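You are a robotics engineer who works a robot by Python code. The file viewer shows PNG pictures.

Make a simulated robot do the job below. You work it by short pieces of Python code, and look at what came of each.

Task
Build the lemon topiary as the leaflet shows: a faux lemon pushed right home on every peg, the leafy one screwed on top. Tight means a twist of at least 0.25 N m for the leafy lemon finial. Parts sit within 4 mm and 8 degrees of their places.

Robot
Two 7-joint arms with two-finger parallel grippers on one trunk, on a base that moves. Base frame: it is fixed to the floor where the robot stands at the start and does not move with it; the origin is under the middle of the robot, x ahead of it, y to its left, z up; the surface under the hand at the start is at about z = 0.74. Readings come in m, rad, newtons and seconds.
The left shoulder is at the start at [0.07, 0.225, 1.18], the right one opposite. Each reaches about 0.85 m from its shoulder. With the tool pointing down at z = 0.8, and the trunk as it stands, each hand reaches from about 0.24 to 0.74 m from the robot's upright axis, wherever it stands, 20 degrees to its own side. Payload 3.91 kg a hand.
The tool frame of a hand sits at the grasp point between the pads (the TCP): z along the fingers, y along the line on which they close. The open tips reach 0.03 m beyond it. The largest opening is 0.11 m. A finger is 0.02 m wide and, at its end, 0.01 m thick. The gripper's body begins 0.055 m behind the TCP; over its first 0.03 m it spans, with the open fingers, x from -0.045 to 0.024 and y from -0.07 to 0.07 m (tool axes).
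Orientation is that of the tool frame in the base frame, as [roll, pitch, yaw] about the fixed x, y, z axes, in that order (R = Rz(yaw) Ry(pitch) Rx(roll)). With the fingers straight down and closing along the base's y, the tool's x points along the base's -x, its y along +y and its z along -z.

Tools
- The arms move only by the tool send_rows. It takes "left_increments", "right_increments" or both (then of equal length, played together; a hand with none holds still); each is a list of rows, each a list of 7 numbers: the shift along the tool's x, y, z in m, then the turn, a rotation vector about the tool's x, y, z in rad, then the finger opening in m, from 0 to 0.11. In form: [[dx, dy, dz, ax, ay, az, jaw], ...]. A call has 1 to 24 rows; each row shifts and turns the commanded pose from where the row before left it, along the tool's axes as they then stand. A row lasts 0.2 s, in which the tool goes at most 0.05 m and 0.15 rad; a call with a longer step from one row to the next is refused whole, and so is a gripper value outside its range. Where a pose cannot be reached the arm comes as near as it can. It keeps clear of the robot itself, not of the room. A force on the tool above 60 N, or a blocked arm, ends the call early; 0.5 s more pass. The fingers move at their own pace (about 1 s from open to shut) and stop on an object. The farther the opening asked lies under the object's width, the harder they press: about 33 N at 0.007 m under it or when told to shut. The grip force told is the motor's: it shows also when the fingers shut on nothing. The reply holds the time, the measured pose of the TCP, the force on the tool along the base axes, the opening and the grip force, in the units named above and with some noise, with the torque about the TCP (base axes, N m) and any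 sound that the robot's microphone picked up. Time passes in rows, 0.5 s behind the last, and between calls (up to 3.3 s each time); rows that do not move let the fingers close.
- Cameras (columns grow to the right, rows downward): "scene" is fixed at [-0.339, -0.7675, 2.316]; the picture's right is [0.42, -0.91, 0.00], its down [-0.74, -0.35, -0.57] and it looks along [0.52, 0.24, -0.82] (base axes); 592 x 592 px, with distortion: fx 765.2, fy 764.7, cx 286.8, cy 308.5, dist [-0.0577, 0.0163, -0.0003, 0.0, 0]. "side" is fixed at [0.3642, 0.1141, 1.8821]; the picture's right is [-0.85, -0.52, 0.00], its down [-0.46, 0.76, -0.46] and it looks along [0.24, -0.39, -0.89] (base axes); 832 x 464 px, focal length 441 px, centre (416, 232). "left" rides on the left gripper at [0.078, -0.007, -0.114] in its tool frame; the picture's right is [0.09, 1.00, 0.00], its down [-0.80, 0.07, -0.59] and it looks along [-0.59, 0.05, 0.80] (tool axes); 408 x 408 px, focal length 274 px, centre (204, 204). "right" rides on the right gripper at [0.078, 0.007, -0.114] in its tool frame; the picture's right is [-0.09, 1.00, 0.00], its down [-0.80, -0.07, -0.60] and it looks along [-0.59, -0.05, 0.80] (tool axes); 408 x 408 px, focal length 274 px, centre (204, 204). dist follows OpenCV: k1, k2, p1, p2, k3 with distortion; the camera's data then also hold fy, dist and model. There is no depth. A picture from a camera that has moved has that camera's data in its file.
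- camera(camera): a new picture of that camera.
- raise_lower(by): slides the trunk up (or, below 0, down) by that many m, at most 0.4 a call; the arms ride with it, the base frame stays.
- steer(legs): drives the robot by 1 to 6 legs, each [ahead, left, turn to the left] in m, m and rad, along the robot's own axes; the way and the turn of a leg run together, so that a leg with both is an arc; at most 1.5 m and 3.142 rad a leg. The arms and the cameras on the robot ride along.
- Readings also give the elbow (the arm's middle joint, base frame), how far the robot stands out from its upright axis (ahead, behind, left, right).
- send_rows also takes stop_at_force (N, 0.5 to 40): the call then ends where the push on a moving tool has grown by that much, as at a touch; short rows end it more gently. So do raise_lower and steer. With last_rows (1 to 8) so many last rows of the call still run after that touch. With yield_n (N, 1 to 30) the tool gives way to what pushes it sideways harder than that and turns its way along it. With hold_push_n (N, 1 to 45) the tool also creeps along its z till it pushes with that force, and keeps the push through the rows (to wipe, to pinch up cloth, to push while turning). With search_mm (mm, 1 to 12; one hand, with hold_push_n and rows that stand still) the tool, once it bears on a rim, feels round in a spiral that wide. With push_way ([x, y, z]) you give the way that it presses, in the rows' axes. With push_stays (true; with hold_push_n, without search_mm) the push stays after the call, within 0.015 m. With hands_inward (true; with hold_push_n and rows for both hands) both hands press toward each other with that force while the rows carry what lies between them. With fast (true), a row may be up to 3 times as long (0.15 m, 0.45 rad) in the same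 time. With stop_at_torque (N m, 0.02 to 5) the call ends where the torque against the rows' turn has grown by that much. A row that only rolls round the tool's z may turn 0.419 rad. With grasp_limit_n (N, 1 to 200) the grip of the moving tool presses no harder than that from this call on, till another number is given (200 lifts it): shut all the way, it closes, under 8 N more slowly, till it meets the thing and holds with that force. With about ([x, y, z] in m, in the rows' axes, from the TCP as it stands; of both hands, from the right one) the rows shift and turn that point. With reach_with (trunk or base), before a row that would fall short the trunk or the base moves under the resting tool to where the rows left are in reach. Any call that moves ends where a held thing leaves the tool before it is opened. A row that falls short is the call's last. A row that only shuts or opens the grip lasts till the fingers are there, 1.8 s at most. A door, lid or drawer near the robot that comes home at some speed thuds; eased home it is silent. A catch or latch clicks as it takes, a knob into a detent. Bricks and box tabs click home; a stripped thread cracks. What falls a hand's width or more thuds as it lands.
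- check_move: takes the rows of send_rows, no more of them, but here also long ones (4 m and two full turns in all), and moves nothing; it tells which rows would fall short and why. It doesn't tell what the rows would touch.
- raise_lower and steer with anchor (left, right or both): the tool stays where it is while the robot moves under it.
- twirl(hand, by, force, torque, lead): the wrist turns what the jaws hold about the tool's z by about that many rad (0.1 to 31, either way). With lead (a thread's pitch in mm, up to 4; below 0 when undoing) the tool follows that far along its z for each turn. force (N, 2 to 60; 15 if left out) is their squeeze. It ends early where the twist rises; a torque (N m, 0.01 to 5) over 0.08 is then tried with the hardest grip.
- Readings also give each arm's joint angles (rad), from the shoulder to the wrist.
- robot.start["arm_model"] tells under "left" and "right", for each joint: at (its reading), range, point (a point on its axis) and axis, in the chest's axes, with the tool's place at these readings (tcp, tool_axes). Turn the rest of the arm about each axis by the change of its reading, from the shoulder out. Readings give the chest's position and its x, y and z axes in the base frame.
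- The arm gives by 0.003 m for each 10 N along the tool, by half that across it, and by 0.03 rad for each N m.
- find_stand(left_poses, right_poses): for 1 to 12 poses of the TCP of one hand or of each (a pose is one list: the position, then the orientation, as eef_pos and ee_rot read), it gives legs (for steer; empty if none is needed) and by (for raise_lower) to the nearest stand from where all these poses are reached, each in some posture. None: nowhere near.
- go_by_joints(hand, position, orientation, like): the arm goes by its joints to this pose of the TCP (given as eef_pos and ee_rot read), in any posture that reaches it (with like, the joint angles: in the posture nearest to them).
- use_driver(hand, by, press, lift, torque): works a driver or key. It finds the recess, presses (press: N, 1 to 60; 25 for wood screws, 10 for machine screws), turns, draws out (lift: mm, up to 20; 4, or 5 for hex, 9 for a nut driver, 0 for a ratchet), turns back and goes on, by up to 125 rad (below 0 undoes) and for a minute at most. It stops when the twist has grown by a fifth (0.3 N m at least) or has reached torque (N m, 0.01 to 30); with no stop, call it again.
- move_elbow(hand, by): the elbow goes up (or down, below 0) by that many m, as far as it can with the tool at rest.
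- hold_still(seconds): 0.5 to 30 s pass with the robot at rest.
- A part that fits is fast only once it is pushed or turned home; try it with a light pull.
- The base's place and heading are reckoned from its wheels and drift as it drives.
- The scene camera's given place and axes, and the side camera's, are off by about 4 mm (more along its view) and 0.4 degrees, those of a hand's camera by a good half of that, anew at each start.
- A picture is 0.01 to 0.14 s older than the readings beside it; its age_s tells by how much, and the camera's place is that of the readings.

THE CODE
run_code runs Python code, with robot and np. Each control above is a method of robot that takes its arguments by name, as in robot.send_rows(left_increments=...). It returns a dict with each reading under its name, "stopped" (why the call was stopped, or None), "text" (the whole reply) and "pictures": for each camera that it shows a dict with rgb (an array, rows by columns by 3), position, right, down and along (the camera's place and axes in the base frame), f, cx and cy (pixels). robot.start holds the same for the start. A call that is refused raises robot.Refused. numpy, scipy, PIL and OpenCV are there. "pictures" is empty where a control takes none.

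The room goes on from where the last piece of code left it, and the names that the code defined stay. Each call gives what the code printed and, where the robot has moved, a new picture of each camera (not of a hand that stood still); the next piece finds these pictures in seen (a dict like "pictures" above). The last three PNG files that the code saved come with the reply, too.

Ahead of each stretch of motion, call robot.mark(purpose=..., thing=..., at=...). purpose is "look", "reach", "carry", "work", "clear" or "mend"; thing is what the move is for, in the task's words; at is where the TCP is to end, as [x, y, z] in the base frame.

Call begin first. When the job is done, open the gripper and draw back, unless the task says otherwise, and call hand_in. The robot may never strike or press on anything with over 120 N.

Request:
begin()

```text
The code runs in /workdir/runs/start0.
clock: 0.0
left_eef_pos: [0.3765, -0.0051, 1.0658]
left_ee_rot: [3.141, 0.0, 3.141]
left_wrist_force: [0.7, 0.2, 0.5]
left_wrist_torque: [-0.01, -0.02, -0.05]
left_opening: 0.11
left_finger_force: 0.1
left_joint angles: [2.337, 0.241, -1.845, 1.934, -1.218, 0.661, -3.004]
left_elbow: [0.2854, 0.2792, 1.3819]
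right_eef_pos: [0.384, -0.4795, 1.111]
right_ee_rot: [3.14, -0.001, 3.141]
right_wrist_force: [0.0, -0.2, -0.3]
right_wrist_torque: [0.0, 0.01, -0.01]
right_opening: 0.11
right_finger_force: 0.1
right_joint angles: [0.021, 2.257, 0.012, 1.747, -1.464, 0.679, 1.784]
right_elbow: [0.0843, -0.4576, 1.3693]
trunk travel left (down, up): [-0.675, 0.265]
robot x, y, heading: [0.001, -0.0011, -0.001]
stands out: [0.429, 0.265, 0.339, 0.55]
chest position: [0.0029, -0.0026, 1.1806]
chest axes: [[1.0, 0.0, -0.0032], [0.0, 1.0, 0.0019], [0.0032, -0.0019, 1.0]]
at 0 s; pictures: scene, right, left, side
```

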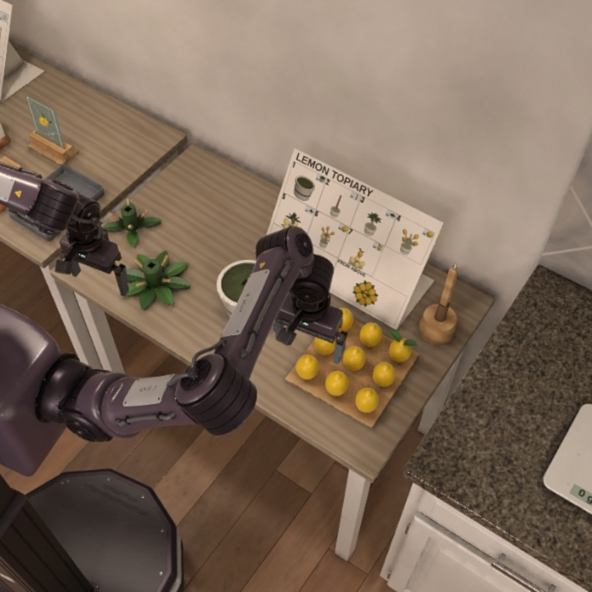

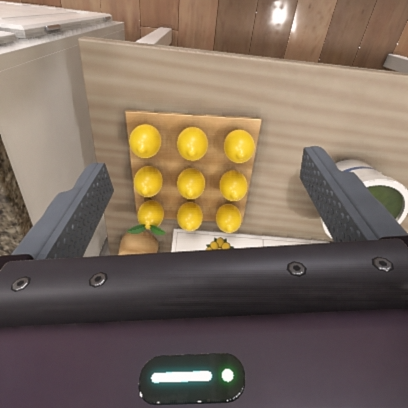

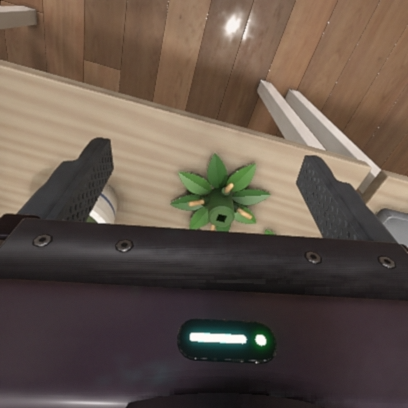

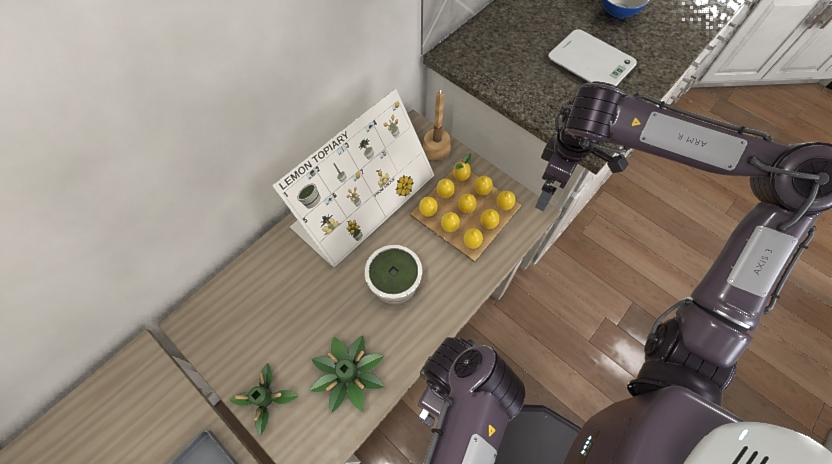

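```python
from PIL import Image
import cv2, os
P=robot.start['pictures']
print(robot.start.keys())
for k,v in P.items(): print(k,{a:(b if a!='rgb' else b.shape) for a,b in v.items()})
def crop(p,box,s,name):
    im=Image.fromarray(p['rgb'] if isinstance(p,dict) else p).crop(box); im=im.resize((int(im.width*s),int(im.height*s)),Image.LANCZOS); im.save(name); return im
crop(P['scene'],(255,135,475,355),5,'a.png')
crop(P['side'],(265,80,465,280),5,'b.png')
crop(P['side'],(215,230,445,450),5,'c.png')
print(robot.start['arm_model'])
```

```text
dict_keys(['stopped', 'text', 'clock', 'left_eef_pos', 'left_ee_rot', 'left_wrist_force', 'left_wrist_torque', 'left_opening', 'left_finger_force', 'left_joint angles', 'left_elbow', 'right_eef_pos', 'right_ee_rot', 'right_wrist_force', 'right_wrist_torque', 'right_opening', 'right_finger_force', 'right_joint angles', 'right_elbow', 'trunk travel left (down, up)', 'robot x, y, heading', 'stands out', 'chest position', 'chest axes', 'pictures', 'arm_model'])
scene {'position': array([-0.339 , -0.7675,  2.316 ]), 'right': array([ 0.425 , -0.9052,  0.    ]), 'down': array([-0.742 , -0.3483, -0.5728]), 'along': array([ 0.5185,  0.2434, -0.8197]), 'f': 765.2, 'cx': 286.8, 'cy': 308.5, 'fy': 764.7, 'dist': array([-0.0577,  0.0163, -0.0003,  0.    ,  0.    ]), 'model': 'radial', 'age_s': 0.027, 'rgb': (592, 592, 3)}
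right {'position': array([ 0.3058, -0.473 ,  1.2235]), 'right': array([0.0892, 0.996 , 0.    ]), 'down': array([ 0.8005, -0.0717,  0.5951]), 'along': array([ 0.5928, -0.0531, -0.8037]), 'f': 273.6, 'cx': 204.0, 'cy': 204.0, 'age_s': 0.03, 'rgb': (408, 408, 3)}
left {'position': array([ 0.2988, -0.0122,  1.1793]), 'right': array([-0.0873,  0.9962,  0.0019]), 'down': array([0.8016, 0.0691, 0.5939]), 'along': array([ 0.5915,  0.0533, -0.8046]), 'f': 273.6, 'cx': 204.0, 'cy': 204.0, 'age_s': 0.029, 'rgb': (408, 408, 3)}
side {'position': array([0.3642, 0.1141, 1.8821]), 'right': array([-0.8541, -0.5201,  0.    ]), 'down': array([-0.463 ,  0.7604, -0.4554]), 'along': array([ 0.2369, -0.389 , -0.8903]), 'f': 440.6, 'cx': 416.0, 'cy': 232.0, 'age_s': 0.023, 'rgb': (464, 832, 3)}
{'left': {'at': [2.3363, 0.24173, -1.84429, 1.93382, -1.21807, 0.66183, -3.00354], 'range': [[-1.15192, 2.96706], [-0.40143, 2.56563], [-2.56563, 2.56563], [0.03491, 2.51327], [-1.46608, 1.46608], [-2.00713, 2.00713], [-3.00197, 3.00197]], 'point': [[0.0662, 0.1572, 0.0001], [0.0662, 0.2272, 0.0], [0.129, 0.2489, 0.0607], [0.2827, 0.2807, 0.2017], [0.3218, 0.0051, 0.1373], [0.3678, -0.0014, 0.0784], [0.3681, -0.0015, 0.0234]], 'axis': [[0.0, -1.0, 0.0019], [-0.6952, 0.0013, 0.7188], [-0.6979, -0.2406, -0.6745], [0.6229, 0.2609, -0.7375], [-0.7779, 0.107, -0.6192], [0.1376, 0.9905, -0.0018], [-0.0055, 0.0026, 1.0]], 'slides': [False, False, False, False, False, False, False], 'tcp': [0.3688, -0.0019, -0.1116], 'tool_axes': [[-1.0, -0.0001, -0.0055], [-0.0001, 1.0, -0.0026], [0.0055, -0.0026, -1.0]]}, 'right': {'at': [0.02129, 2.25671, 0.01292, 1.7476, -1.46468, 0.67876, 1.78303], 'range': [[-1.15192, 2.96706], [-0.40143, 2.56563], [-2.56563, 2.56563], [0.03491, 2.51327], [-1.46608, 1.46608], [-2.00713, 2.00713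], [-3.00197, 3.00197]], 'point': [[0.0662, -0.1528, 0.0007], [0.0662, -0.2228, 0.0008], [0.0648, -0.2923, 0.0579], [0.0815, -0.4544, 0.1919], [0.3659, -0.4286, 0.1824], [0.3761, -0.4748, 0.1242], [0.3764, -0.4749, 0.0692]], 'axis': [[0.0, -1.0, 0.0019], [-0.9997, 0.0, -0.0245], [-0.0155, -0.7726, 0.6347], [-0.0319, 0.6348, 0.772], [0.1604, -0.7592, 0.6308], [0.9776, 0.2104, 0.0047], [0.0054, -0.0027, -1.0]], 'slides': [False, False, False, False, False, False, False], 'tcp': [0.3772, -0.4753, -0.0658], 'tool_axes': [[-1.0, 0.0002, -0.0054], [0.0003, 1.0, -0.0027], [0.0054, -0.0027, -1.0]]}}
at 0 s; pictures: a.png, b.png, c.png
```

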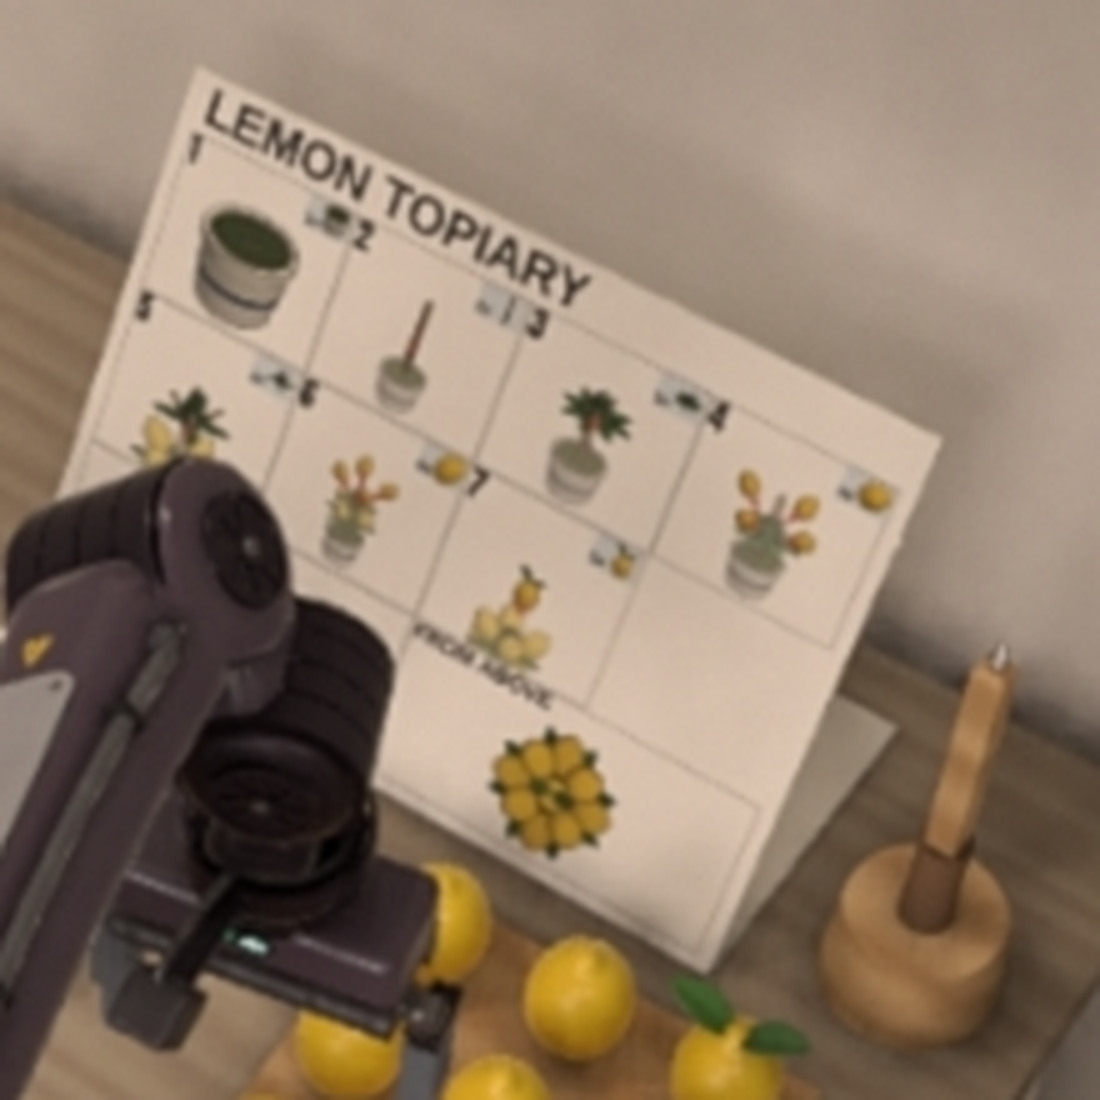

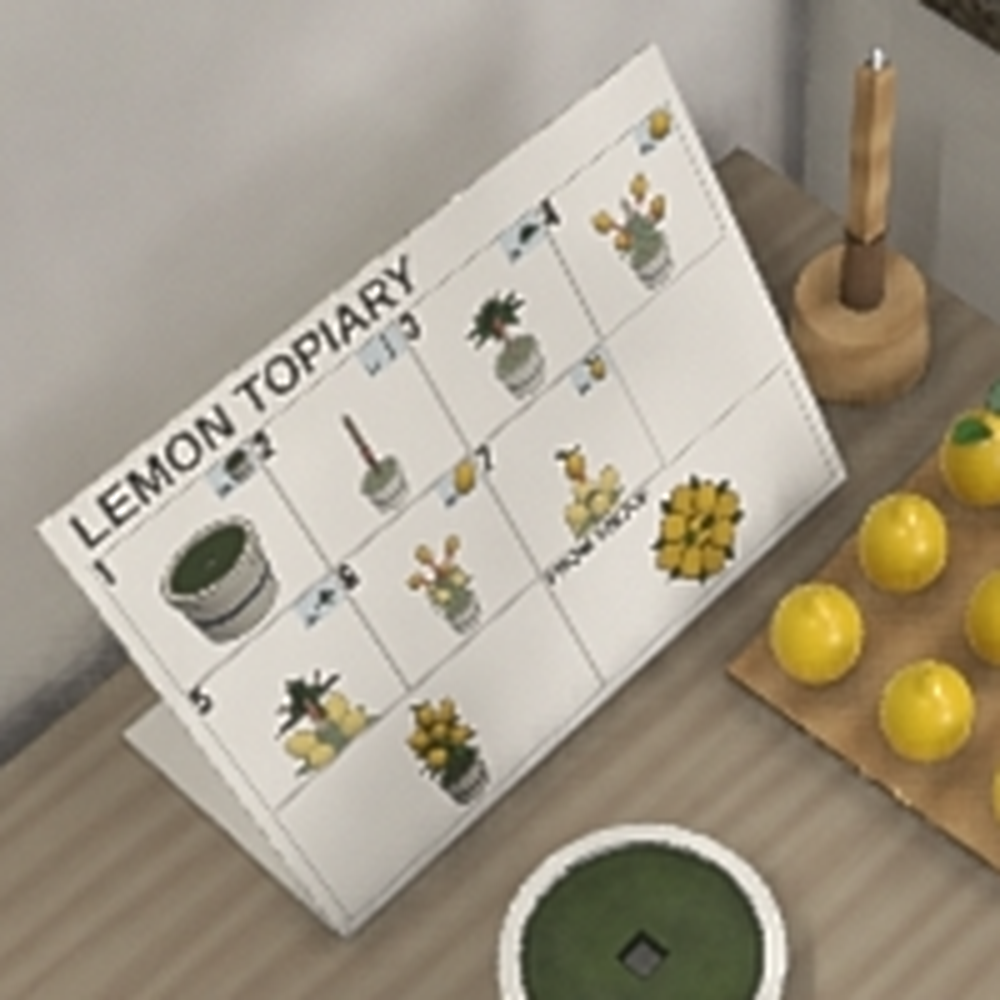

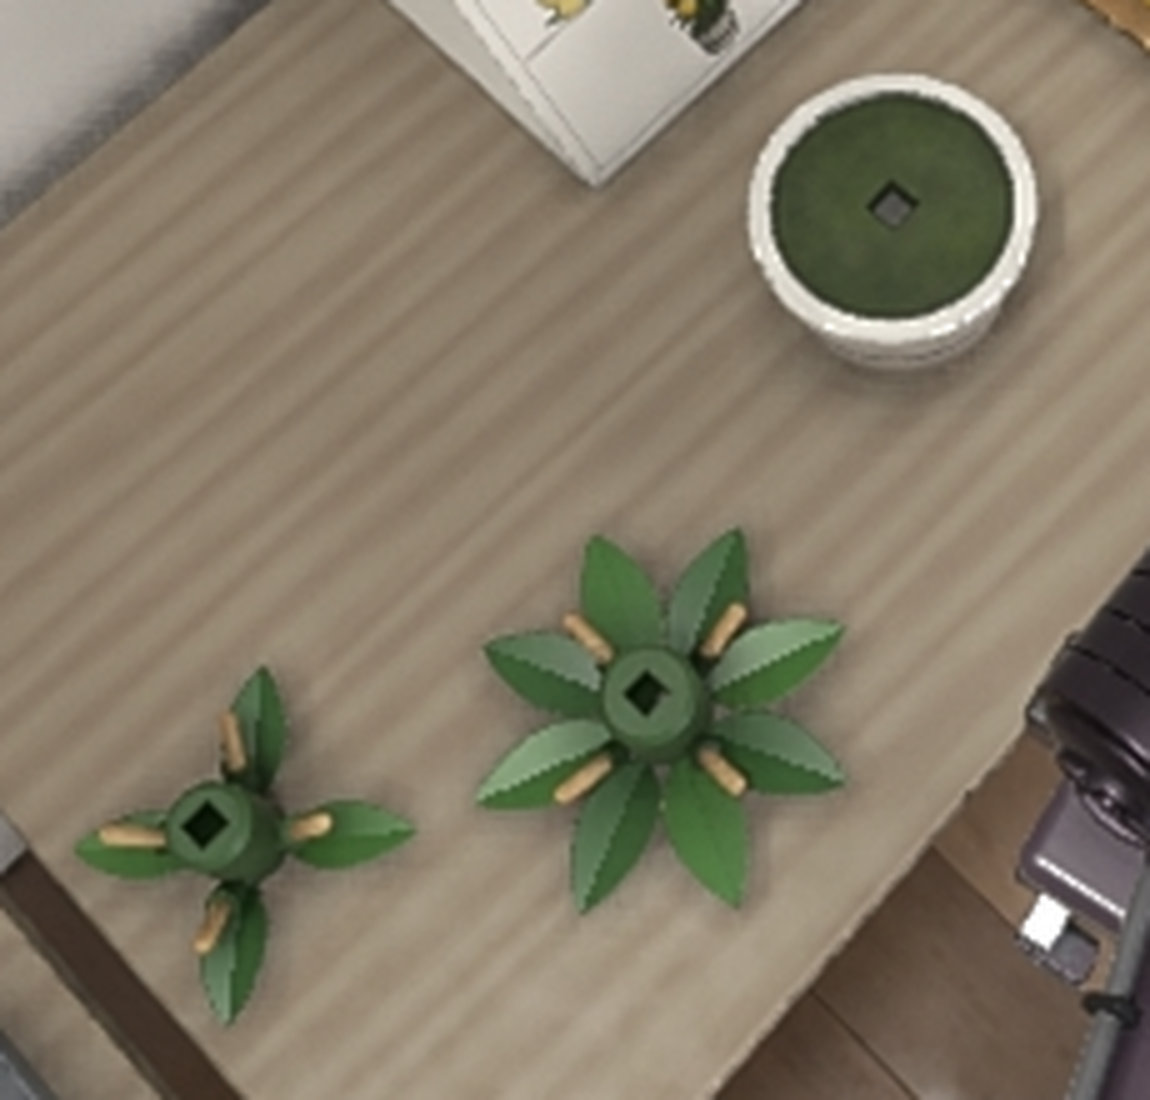

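```python
def avg(cam,n=8):
    L=[robot.camera(camera=cam)['pictures'][cam] for _ in range(n)]
    p=dict(L[-1]); p['rgb']=np.clip(np.mean([l['rgb'].astype(float) for l in L],0)+.5,0,255).astype(np.uint8); return p
A={c:avg(c,10) for c in ['scene','side','left','right']}
def rect(p,quad,W,H):
    M=cv2.getPerspectiveTransform(np.float32([[0,0],[W,0],[W,H],[0,H]]),np.float32(quad))
    return cv2.warpPerspective(p['rgb'],M,(W,H),flags=cv2.INTER_LANCZOS4|cv2.WARP_INVERSE_MAP)
q=[(265+38/5-.5,80+525/5-.5),(265+655/5-.5,80+42/5-.5),(265+847/5-.5,80+475/5-.5),(265+345/5-.5,80+938/5-.5)]
Image.fromarray(rect(A['side'],q,1400,1100)).save('a.png')
q=[(255+197/5-.5,135+66/5-.5),(255+942/5-.5,135+438/5-.5),(255+708/5-.5,135+974/5-.5),(255+10/5-.5,135+600/5-.5)]
Image.fromarray(rect(A['scene'],q,1400,1100)).save('b.png')
crop(A['scene'],(90,185,290,335),6,'c.png')
```

```text
at 0 s; pictures: a.png, b.png, c.png
```

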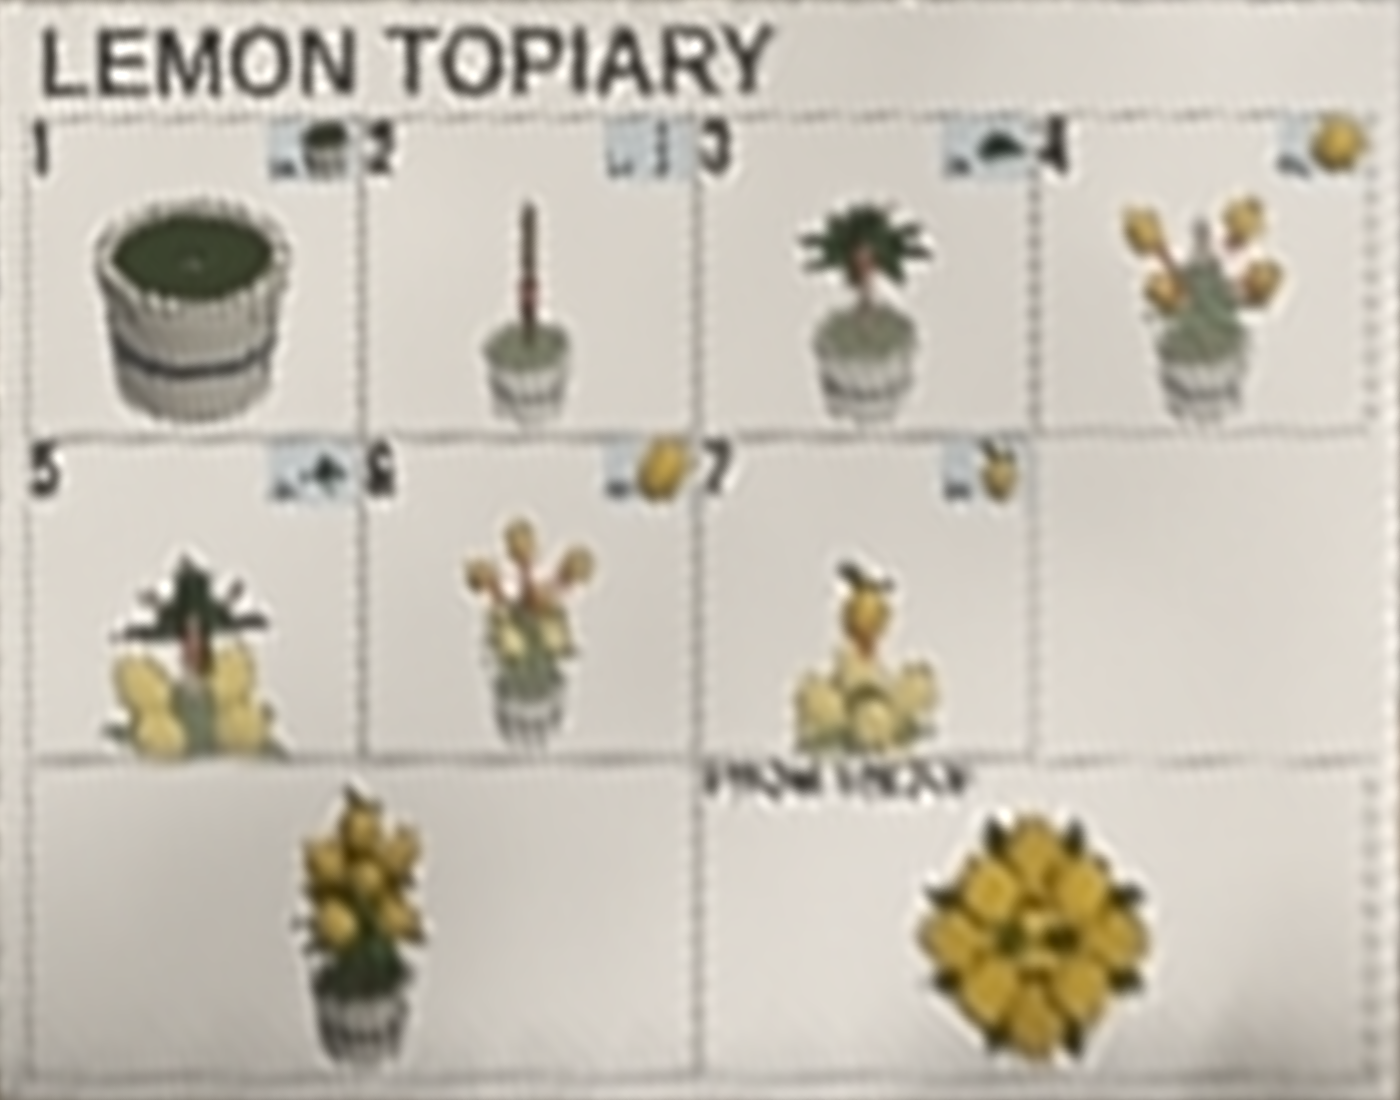

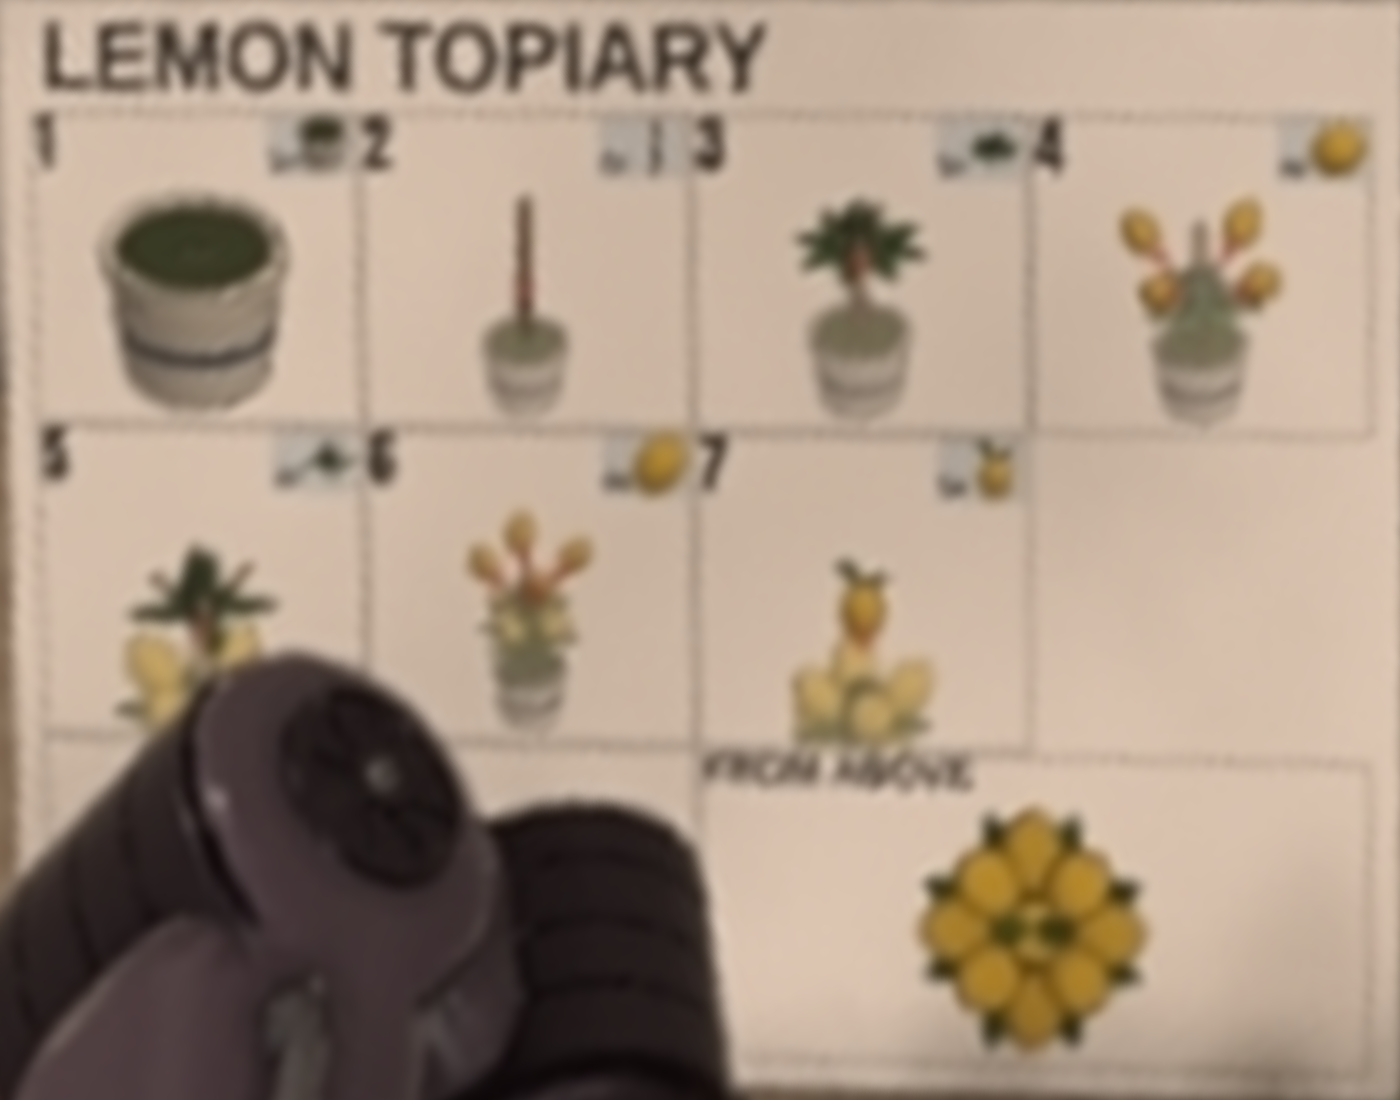

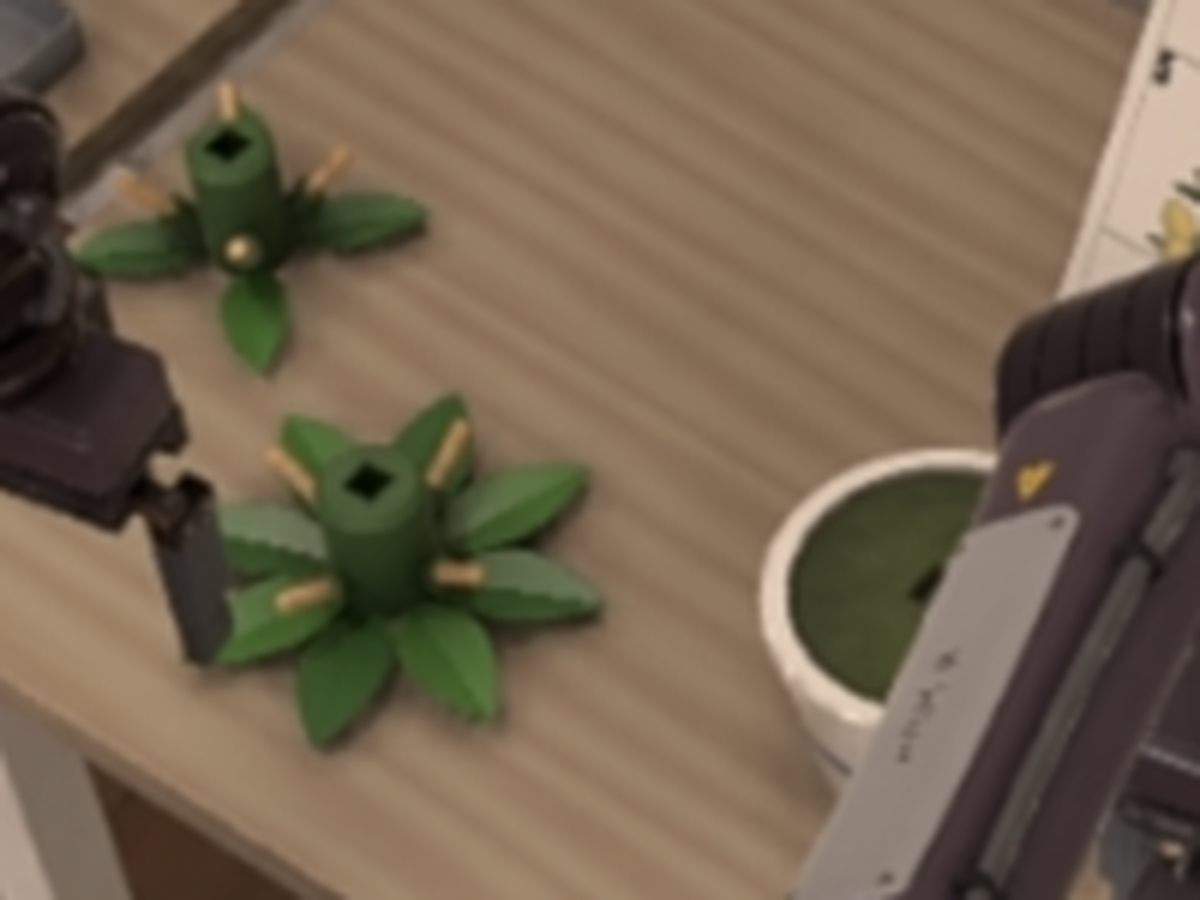

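```python
from scipy.spatial.transform import Rotation as Rot
from scipy.optimize import least_squares
np.set_printoptions(precision=4,suppress=True,linewidth=160)
def Kd(p):
    K=np.array([[p['f'],0,p['cx']],[0,p.get('fy',p['f']),p['cy']],[0,0,1.]]); return K,np.array(p.get('dist',np.zeros(5)),float)
def Rc(p): return np.array([p['right'],p['down'],p['along']],float)
# pixel coords here: continuous, origin at the corner of the picture (pixel centre = i+0.5)
def ray(p,uv):
    K,d=Kd(p); x=cv2.undistortPoints(np.array([[uv]],float),K,d)[0,0]
    v=Rc(p).T@np.array([x[0],x[1],1]); return np.array(p['position'],float),v/np.linalg.norm(v)
def proj(p,X):
    X=np.atleast_2d(np.array(X,float)); K,d=Kd(p); c=(X-p['position'])@Rc(p).T
    return cv2.projectPoints(c,np.zeros(3),np.zeros(3),K,d)[0][:,0]
def onz(p,uv,z):
    o,v=ray(p,uv); return o+v*(z-o[2])/v[2]
def tri(*obs):
    M=np.zeros((3,3));b=np.zeros(3);rs=[]
    for p,uv in obs:
        o,v=ray(p,uv);Q=np.eye(3)-np.outer(v,v);M+=Q;b+=Q@o;rs.append((o,Q))
    X=np.linalg.solve(M,b); return X,[round(float(np.linalg.norm(Q@(X-o)))*1000,1) for o,Q in rs]
def zoom(p,c,half,name=None,size=1000,marks=None,grid=True,gamma=1.0):
    x0,y0=int(c[0]-half),int(c[1]-half); s=size/(2*half)
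    im=Image.fromarray(p['rgb']).crop((x0,y0,x0+2*half,y0+2*half)).resize((size,size),Image.BICUBIC)
    a=np.array(im)
    if gamma!=1: a=(255*(a/255.)**gamma).astype(np.uint8)
    if grid:
        st=5 if half<=20 else 10 if half<=60 else 20
        for x in range((x0//st+1)*st,x0+2*half,st):
            X=int((x-x0)*s); cv2.line(a,(X,0),(X,12),(0,255,255),1); cv2.putText(a,str(x),(X-14,26),0,.45,(0,255,255),1)
        for y in range((y0//st+1)*st,y0+2*half,st):
            Y=int((y-y0)*s); cv2.line(a,(0,Y),(12,Y),(0,255,255),1); cv2.putText(a,str(y),(14,Y+5),0,.45,(0,255,255),1)
    if marks is not None:
        for m in marks: cv2.circle(a,(int((m[0]-x0)*s),int((m[1]-y0)*s)),2,(255,0,0),-1)
    if name: Image.fromarray(a).save(name)
    return a
sc,sd=A['scene'],A['side']
f1=lambda x,y:(90+x/6,185+y/6)
f2=lambda x,y:(215+x/5,230+y/5)
print('big top',tri((sc,f1(368,482)),(sd,f2(647,692))))
print('small top',tri((sc,f1(228,145)),(sd,f2(205,824))))
print('stem tip',tri((sc,(255+1001/5,135+647/5)),(sd,(265+878/5,80+50/5))))
zoom(sc,(440,305),50,'a.png'); zoom(sd,(440,125),45,'b.png'); zoom(A['left'],(218,205),60,'c.png')
```

```text
big top (array([0.6019, 0.0455, 0.7998]), [7.1, 7.1])
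small top (array([0.7411, 0.2008, 0.7999]), [8.3, 8.3])
stem tip (array([ 0.7577, -0.6626,  1.0067]), [4.9, 4.9])
at 0 s; pictures: a.png, b.png, c.png
```

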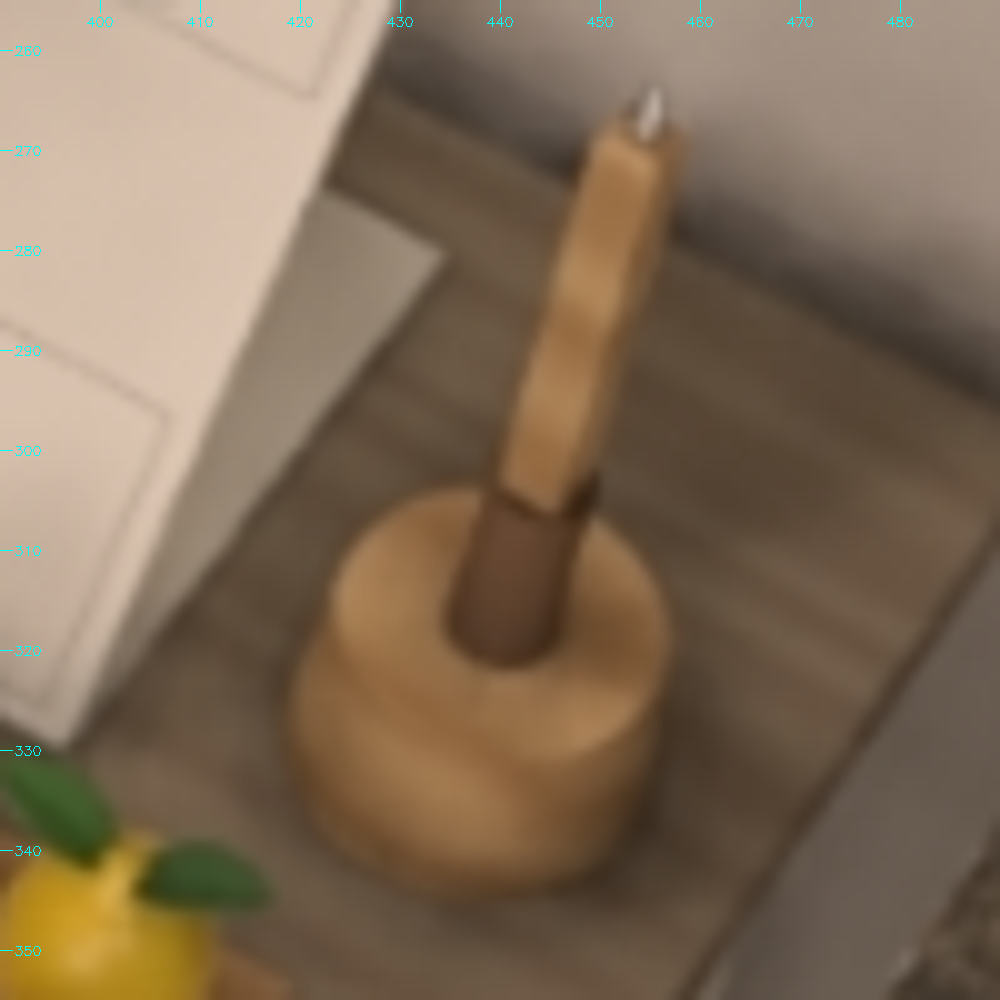

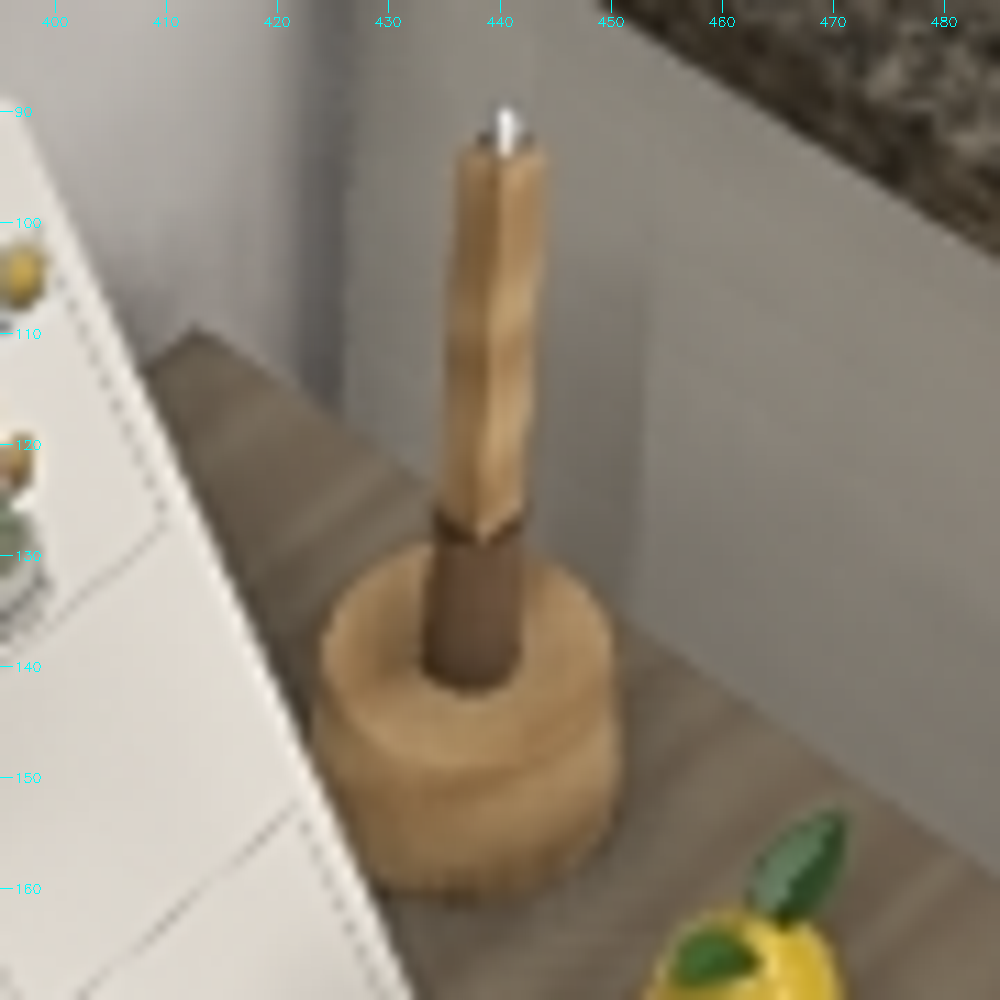

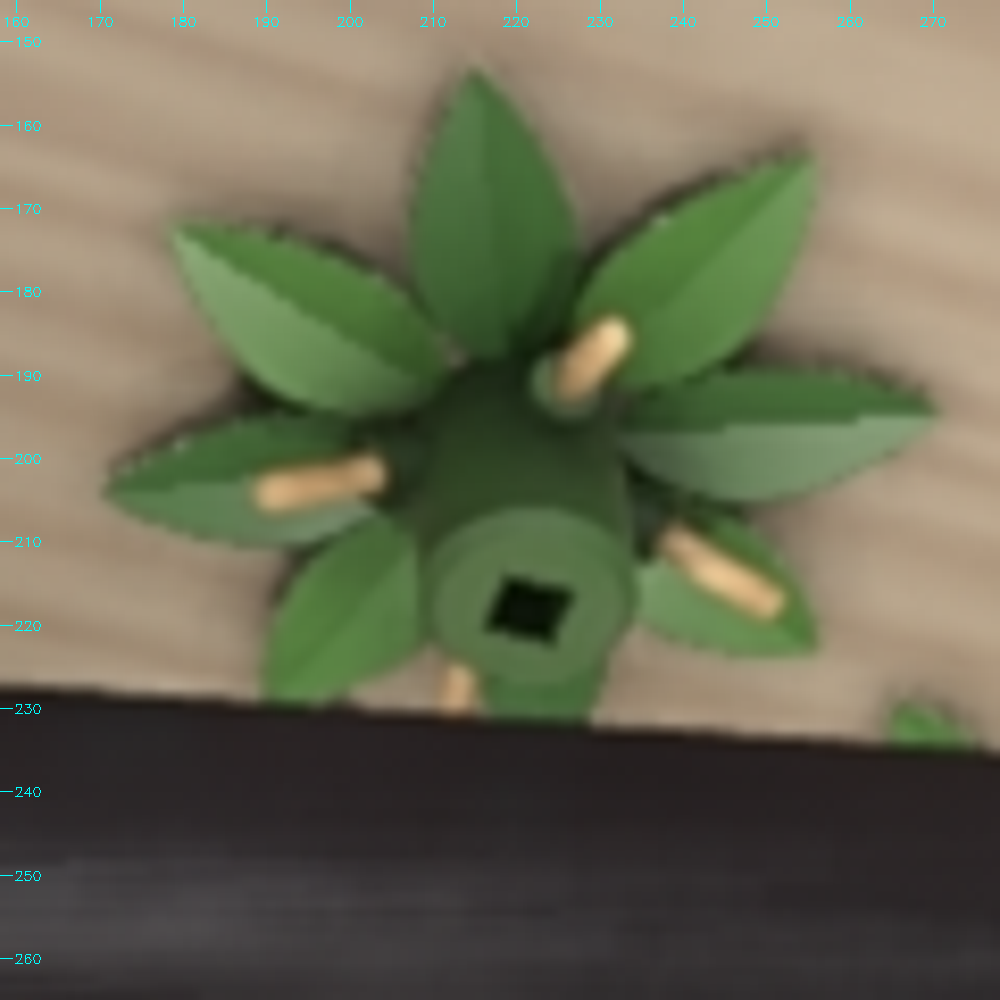

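```python
zoom(sc,(352,365),75,'a.png',size=1200); zoom(sd,(466,205),60,'b.png',size=1200); zoom(A['right'],(192,180),80,'c.png',size=1200)
```

```text
at 0 s; pictures: a.png, b.png, c.png
```

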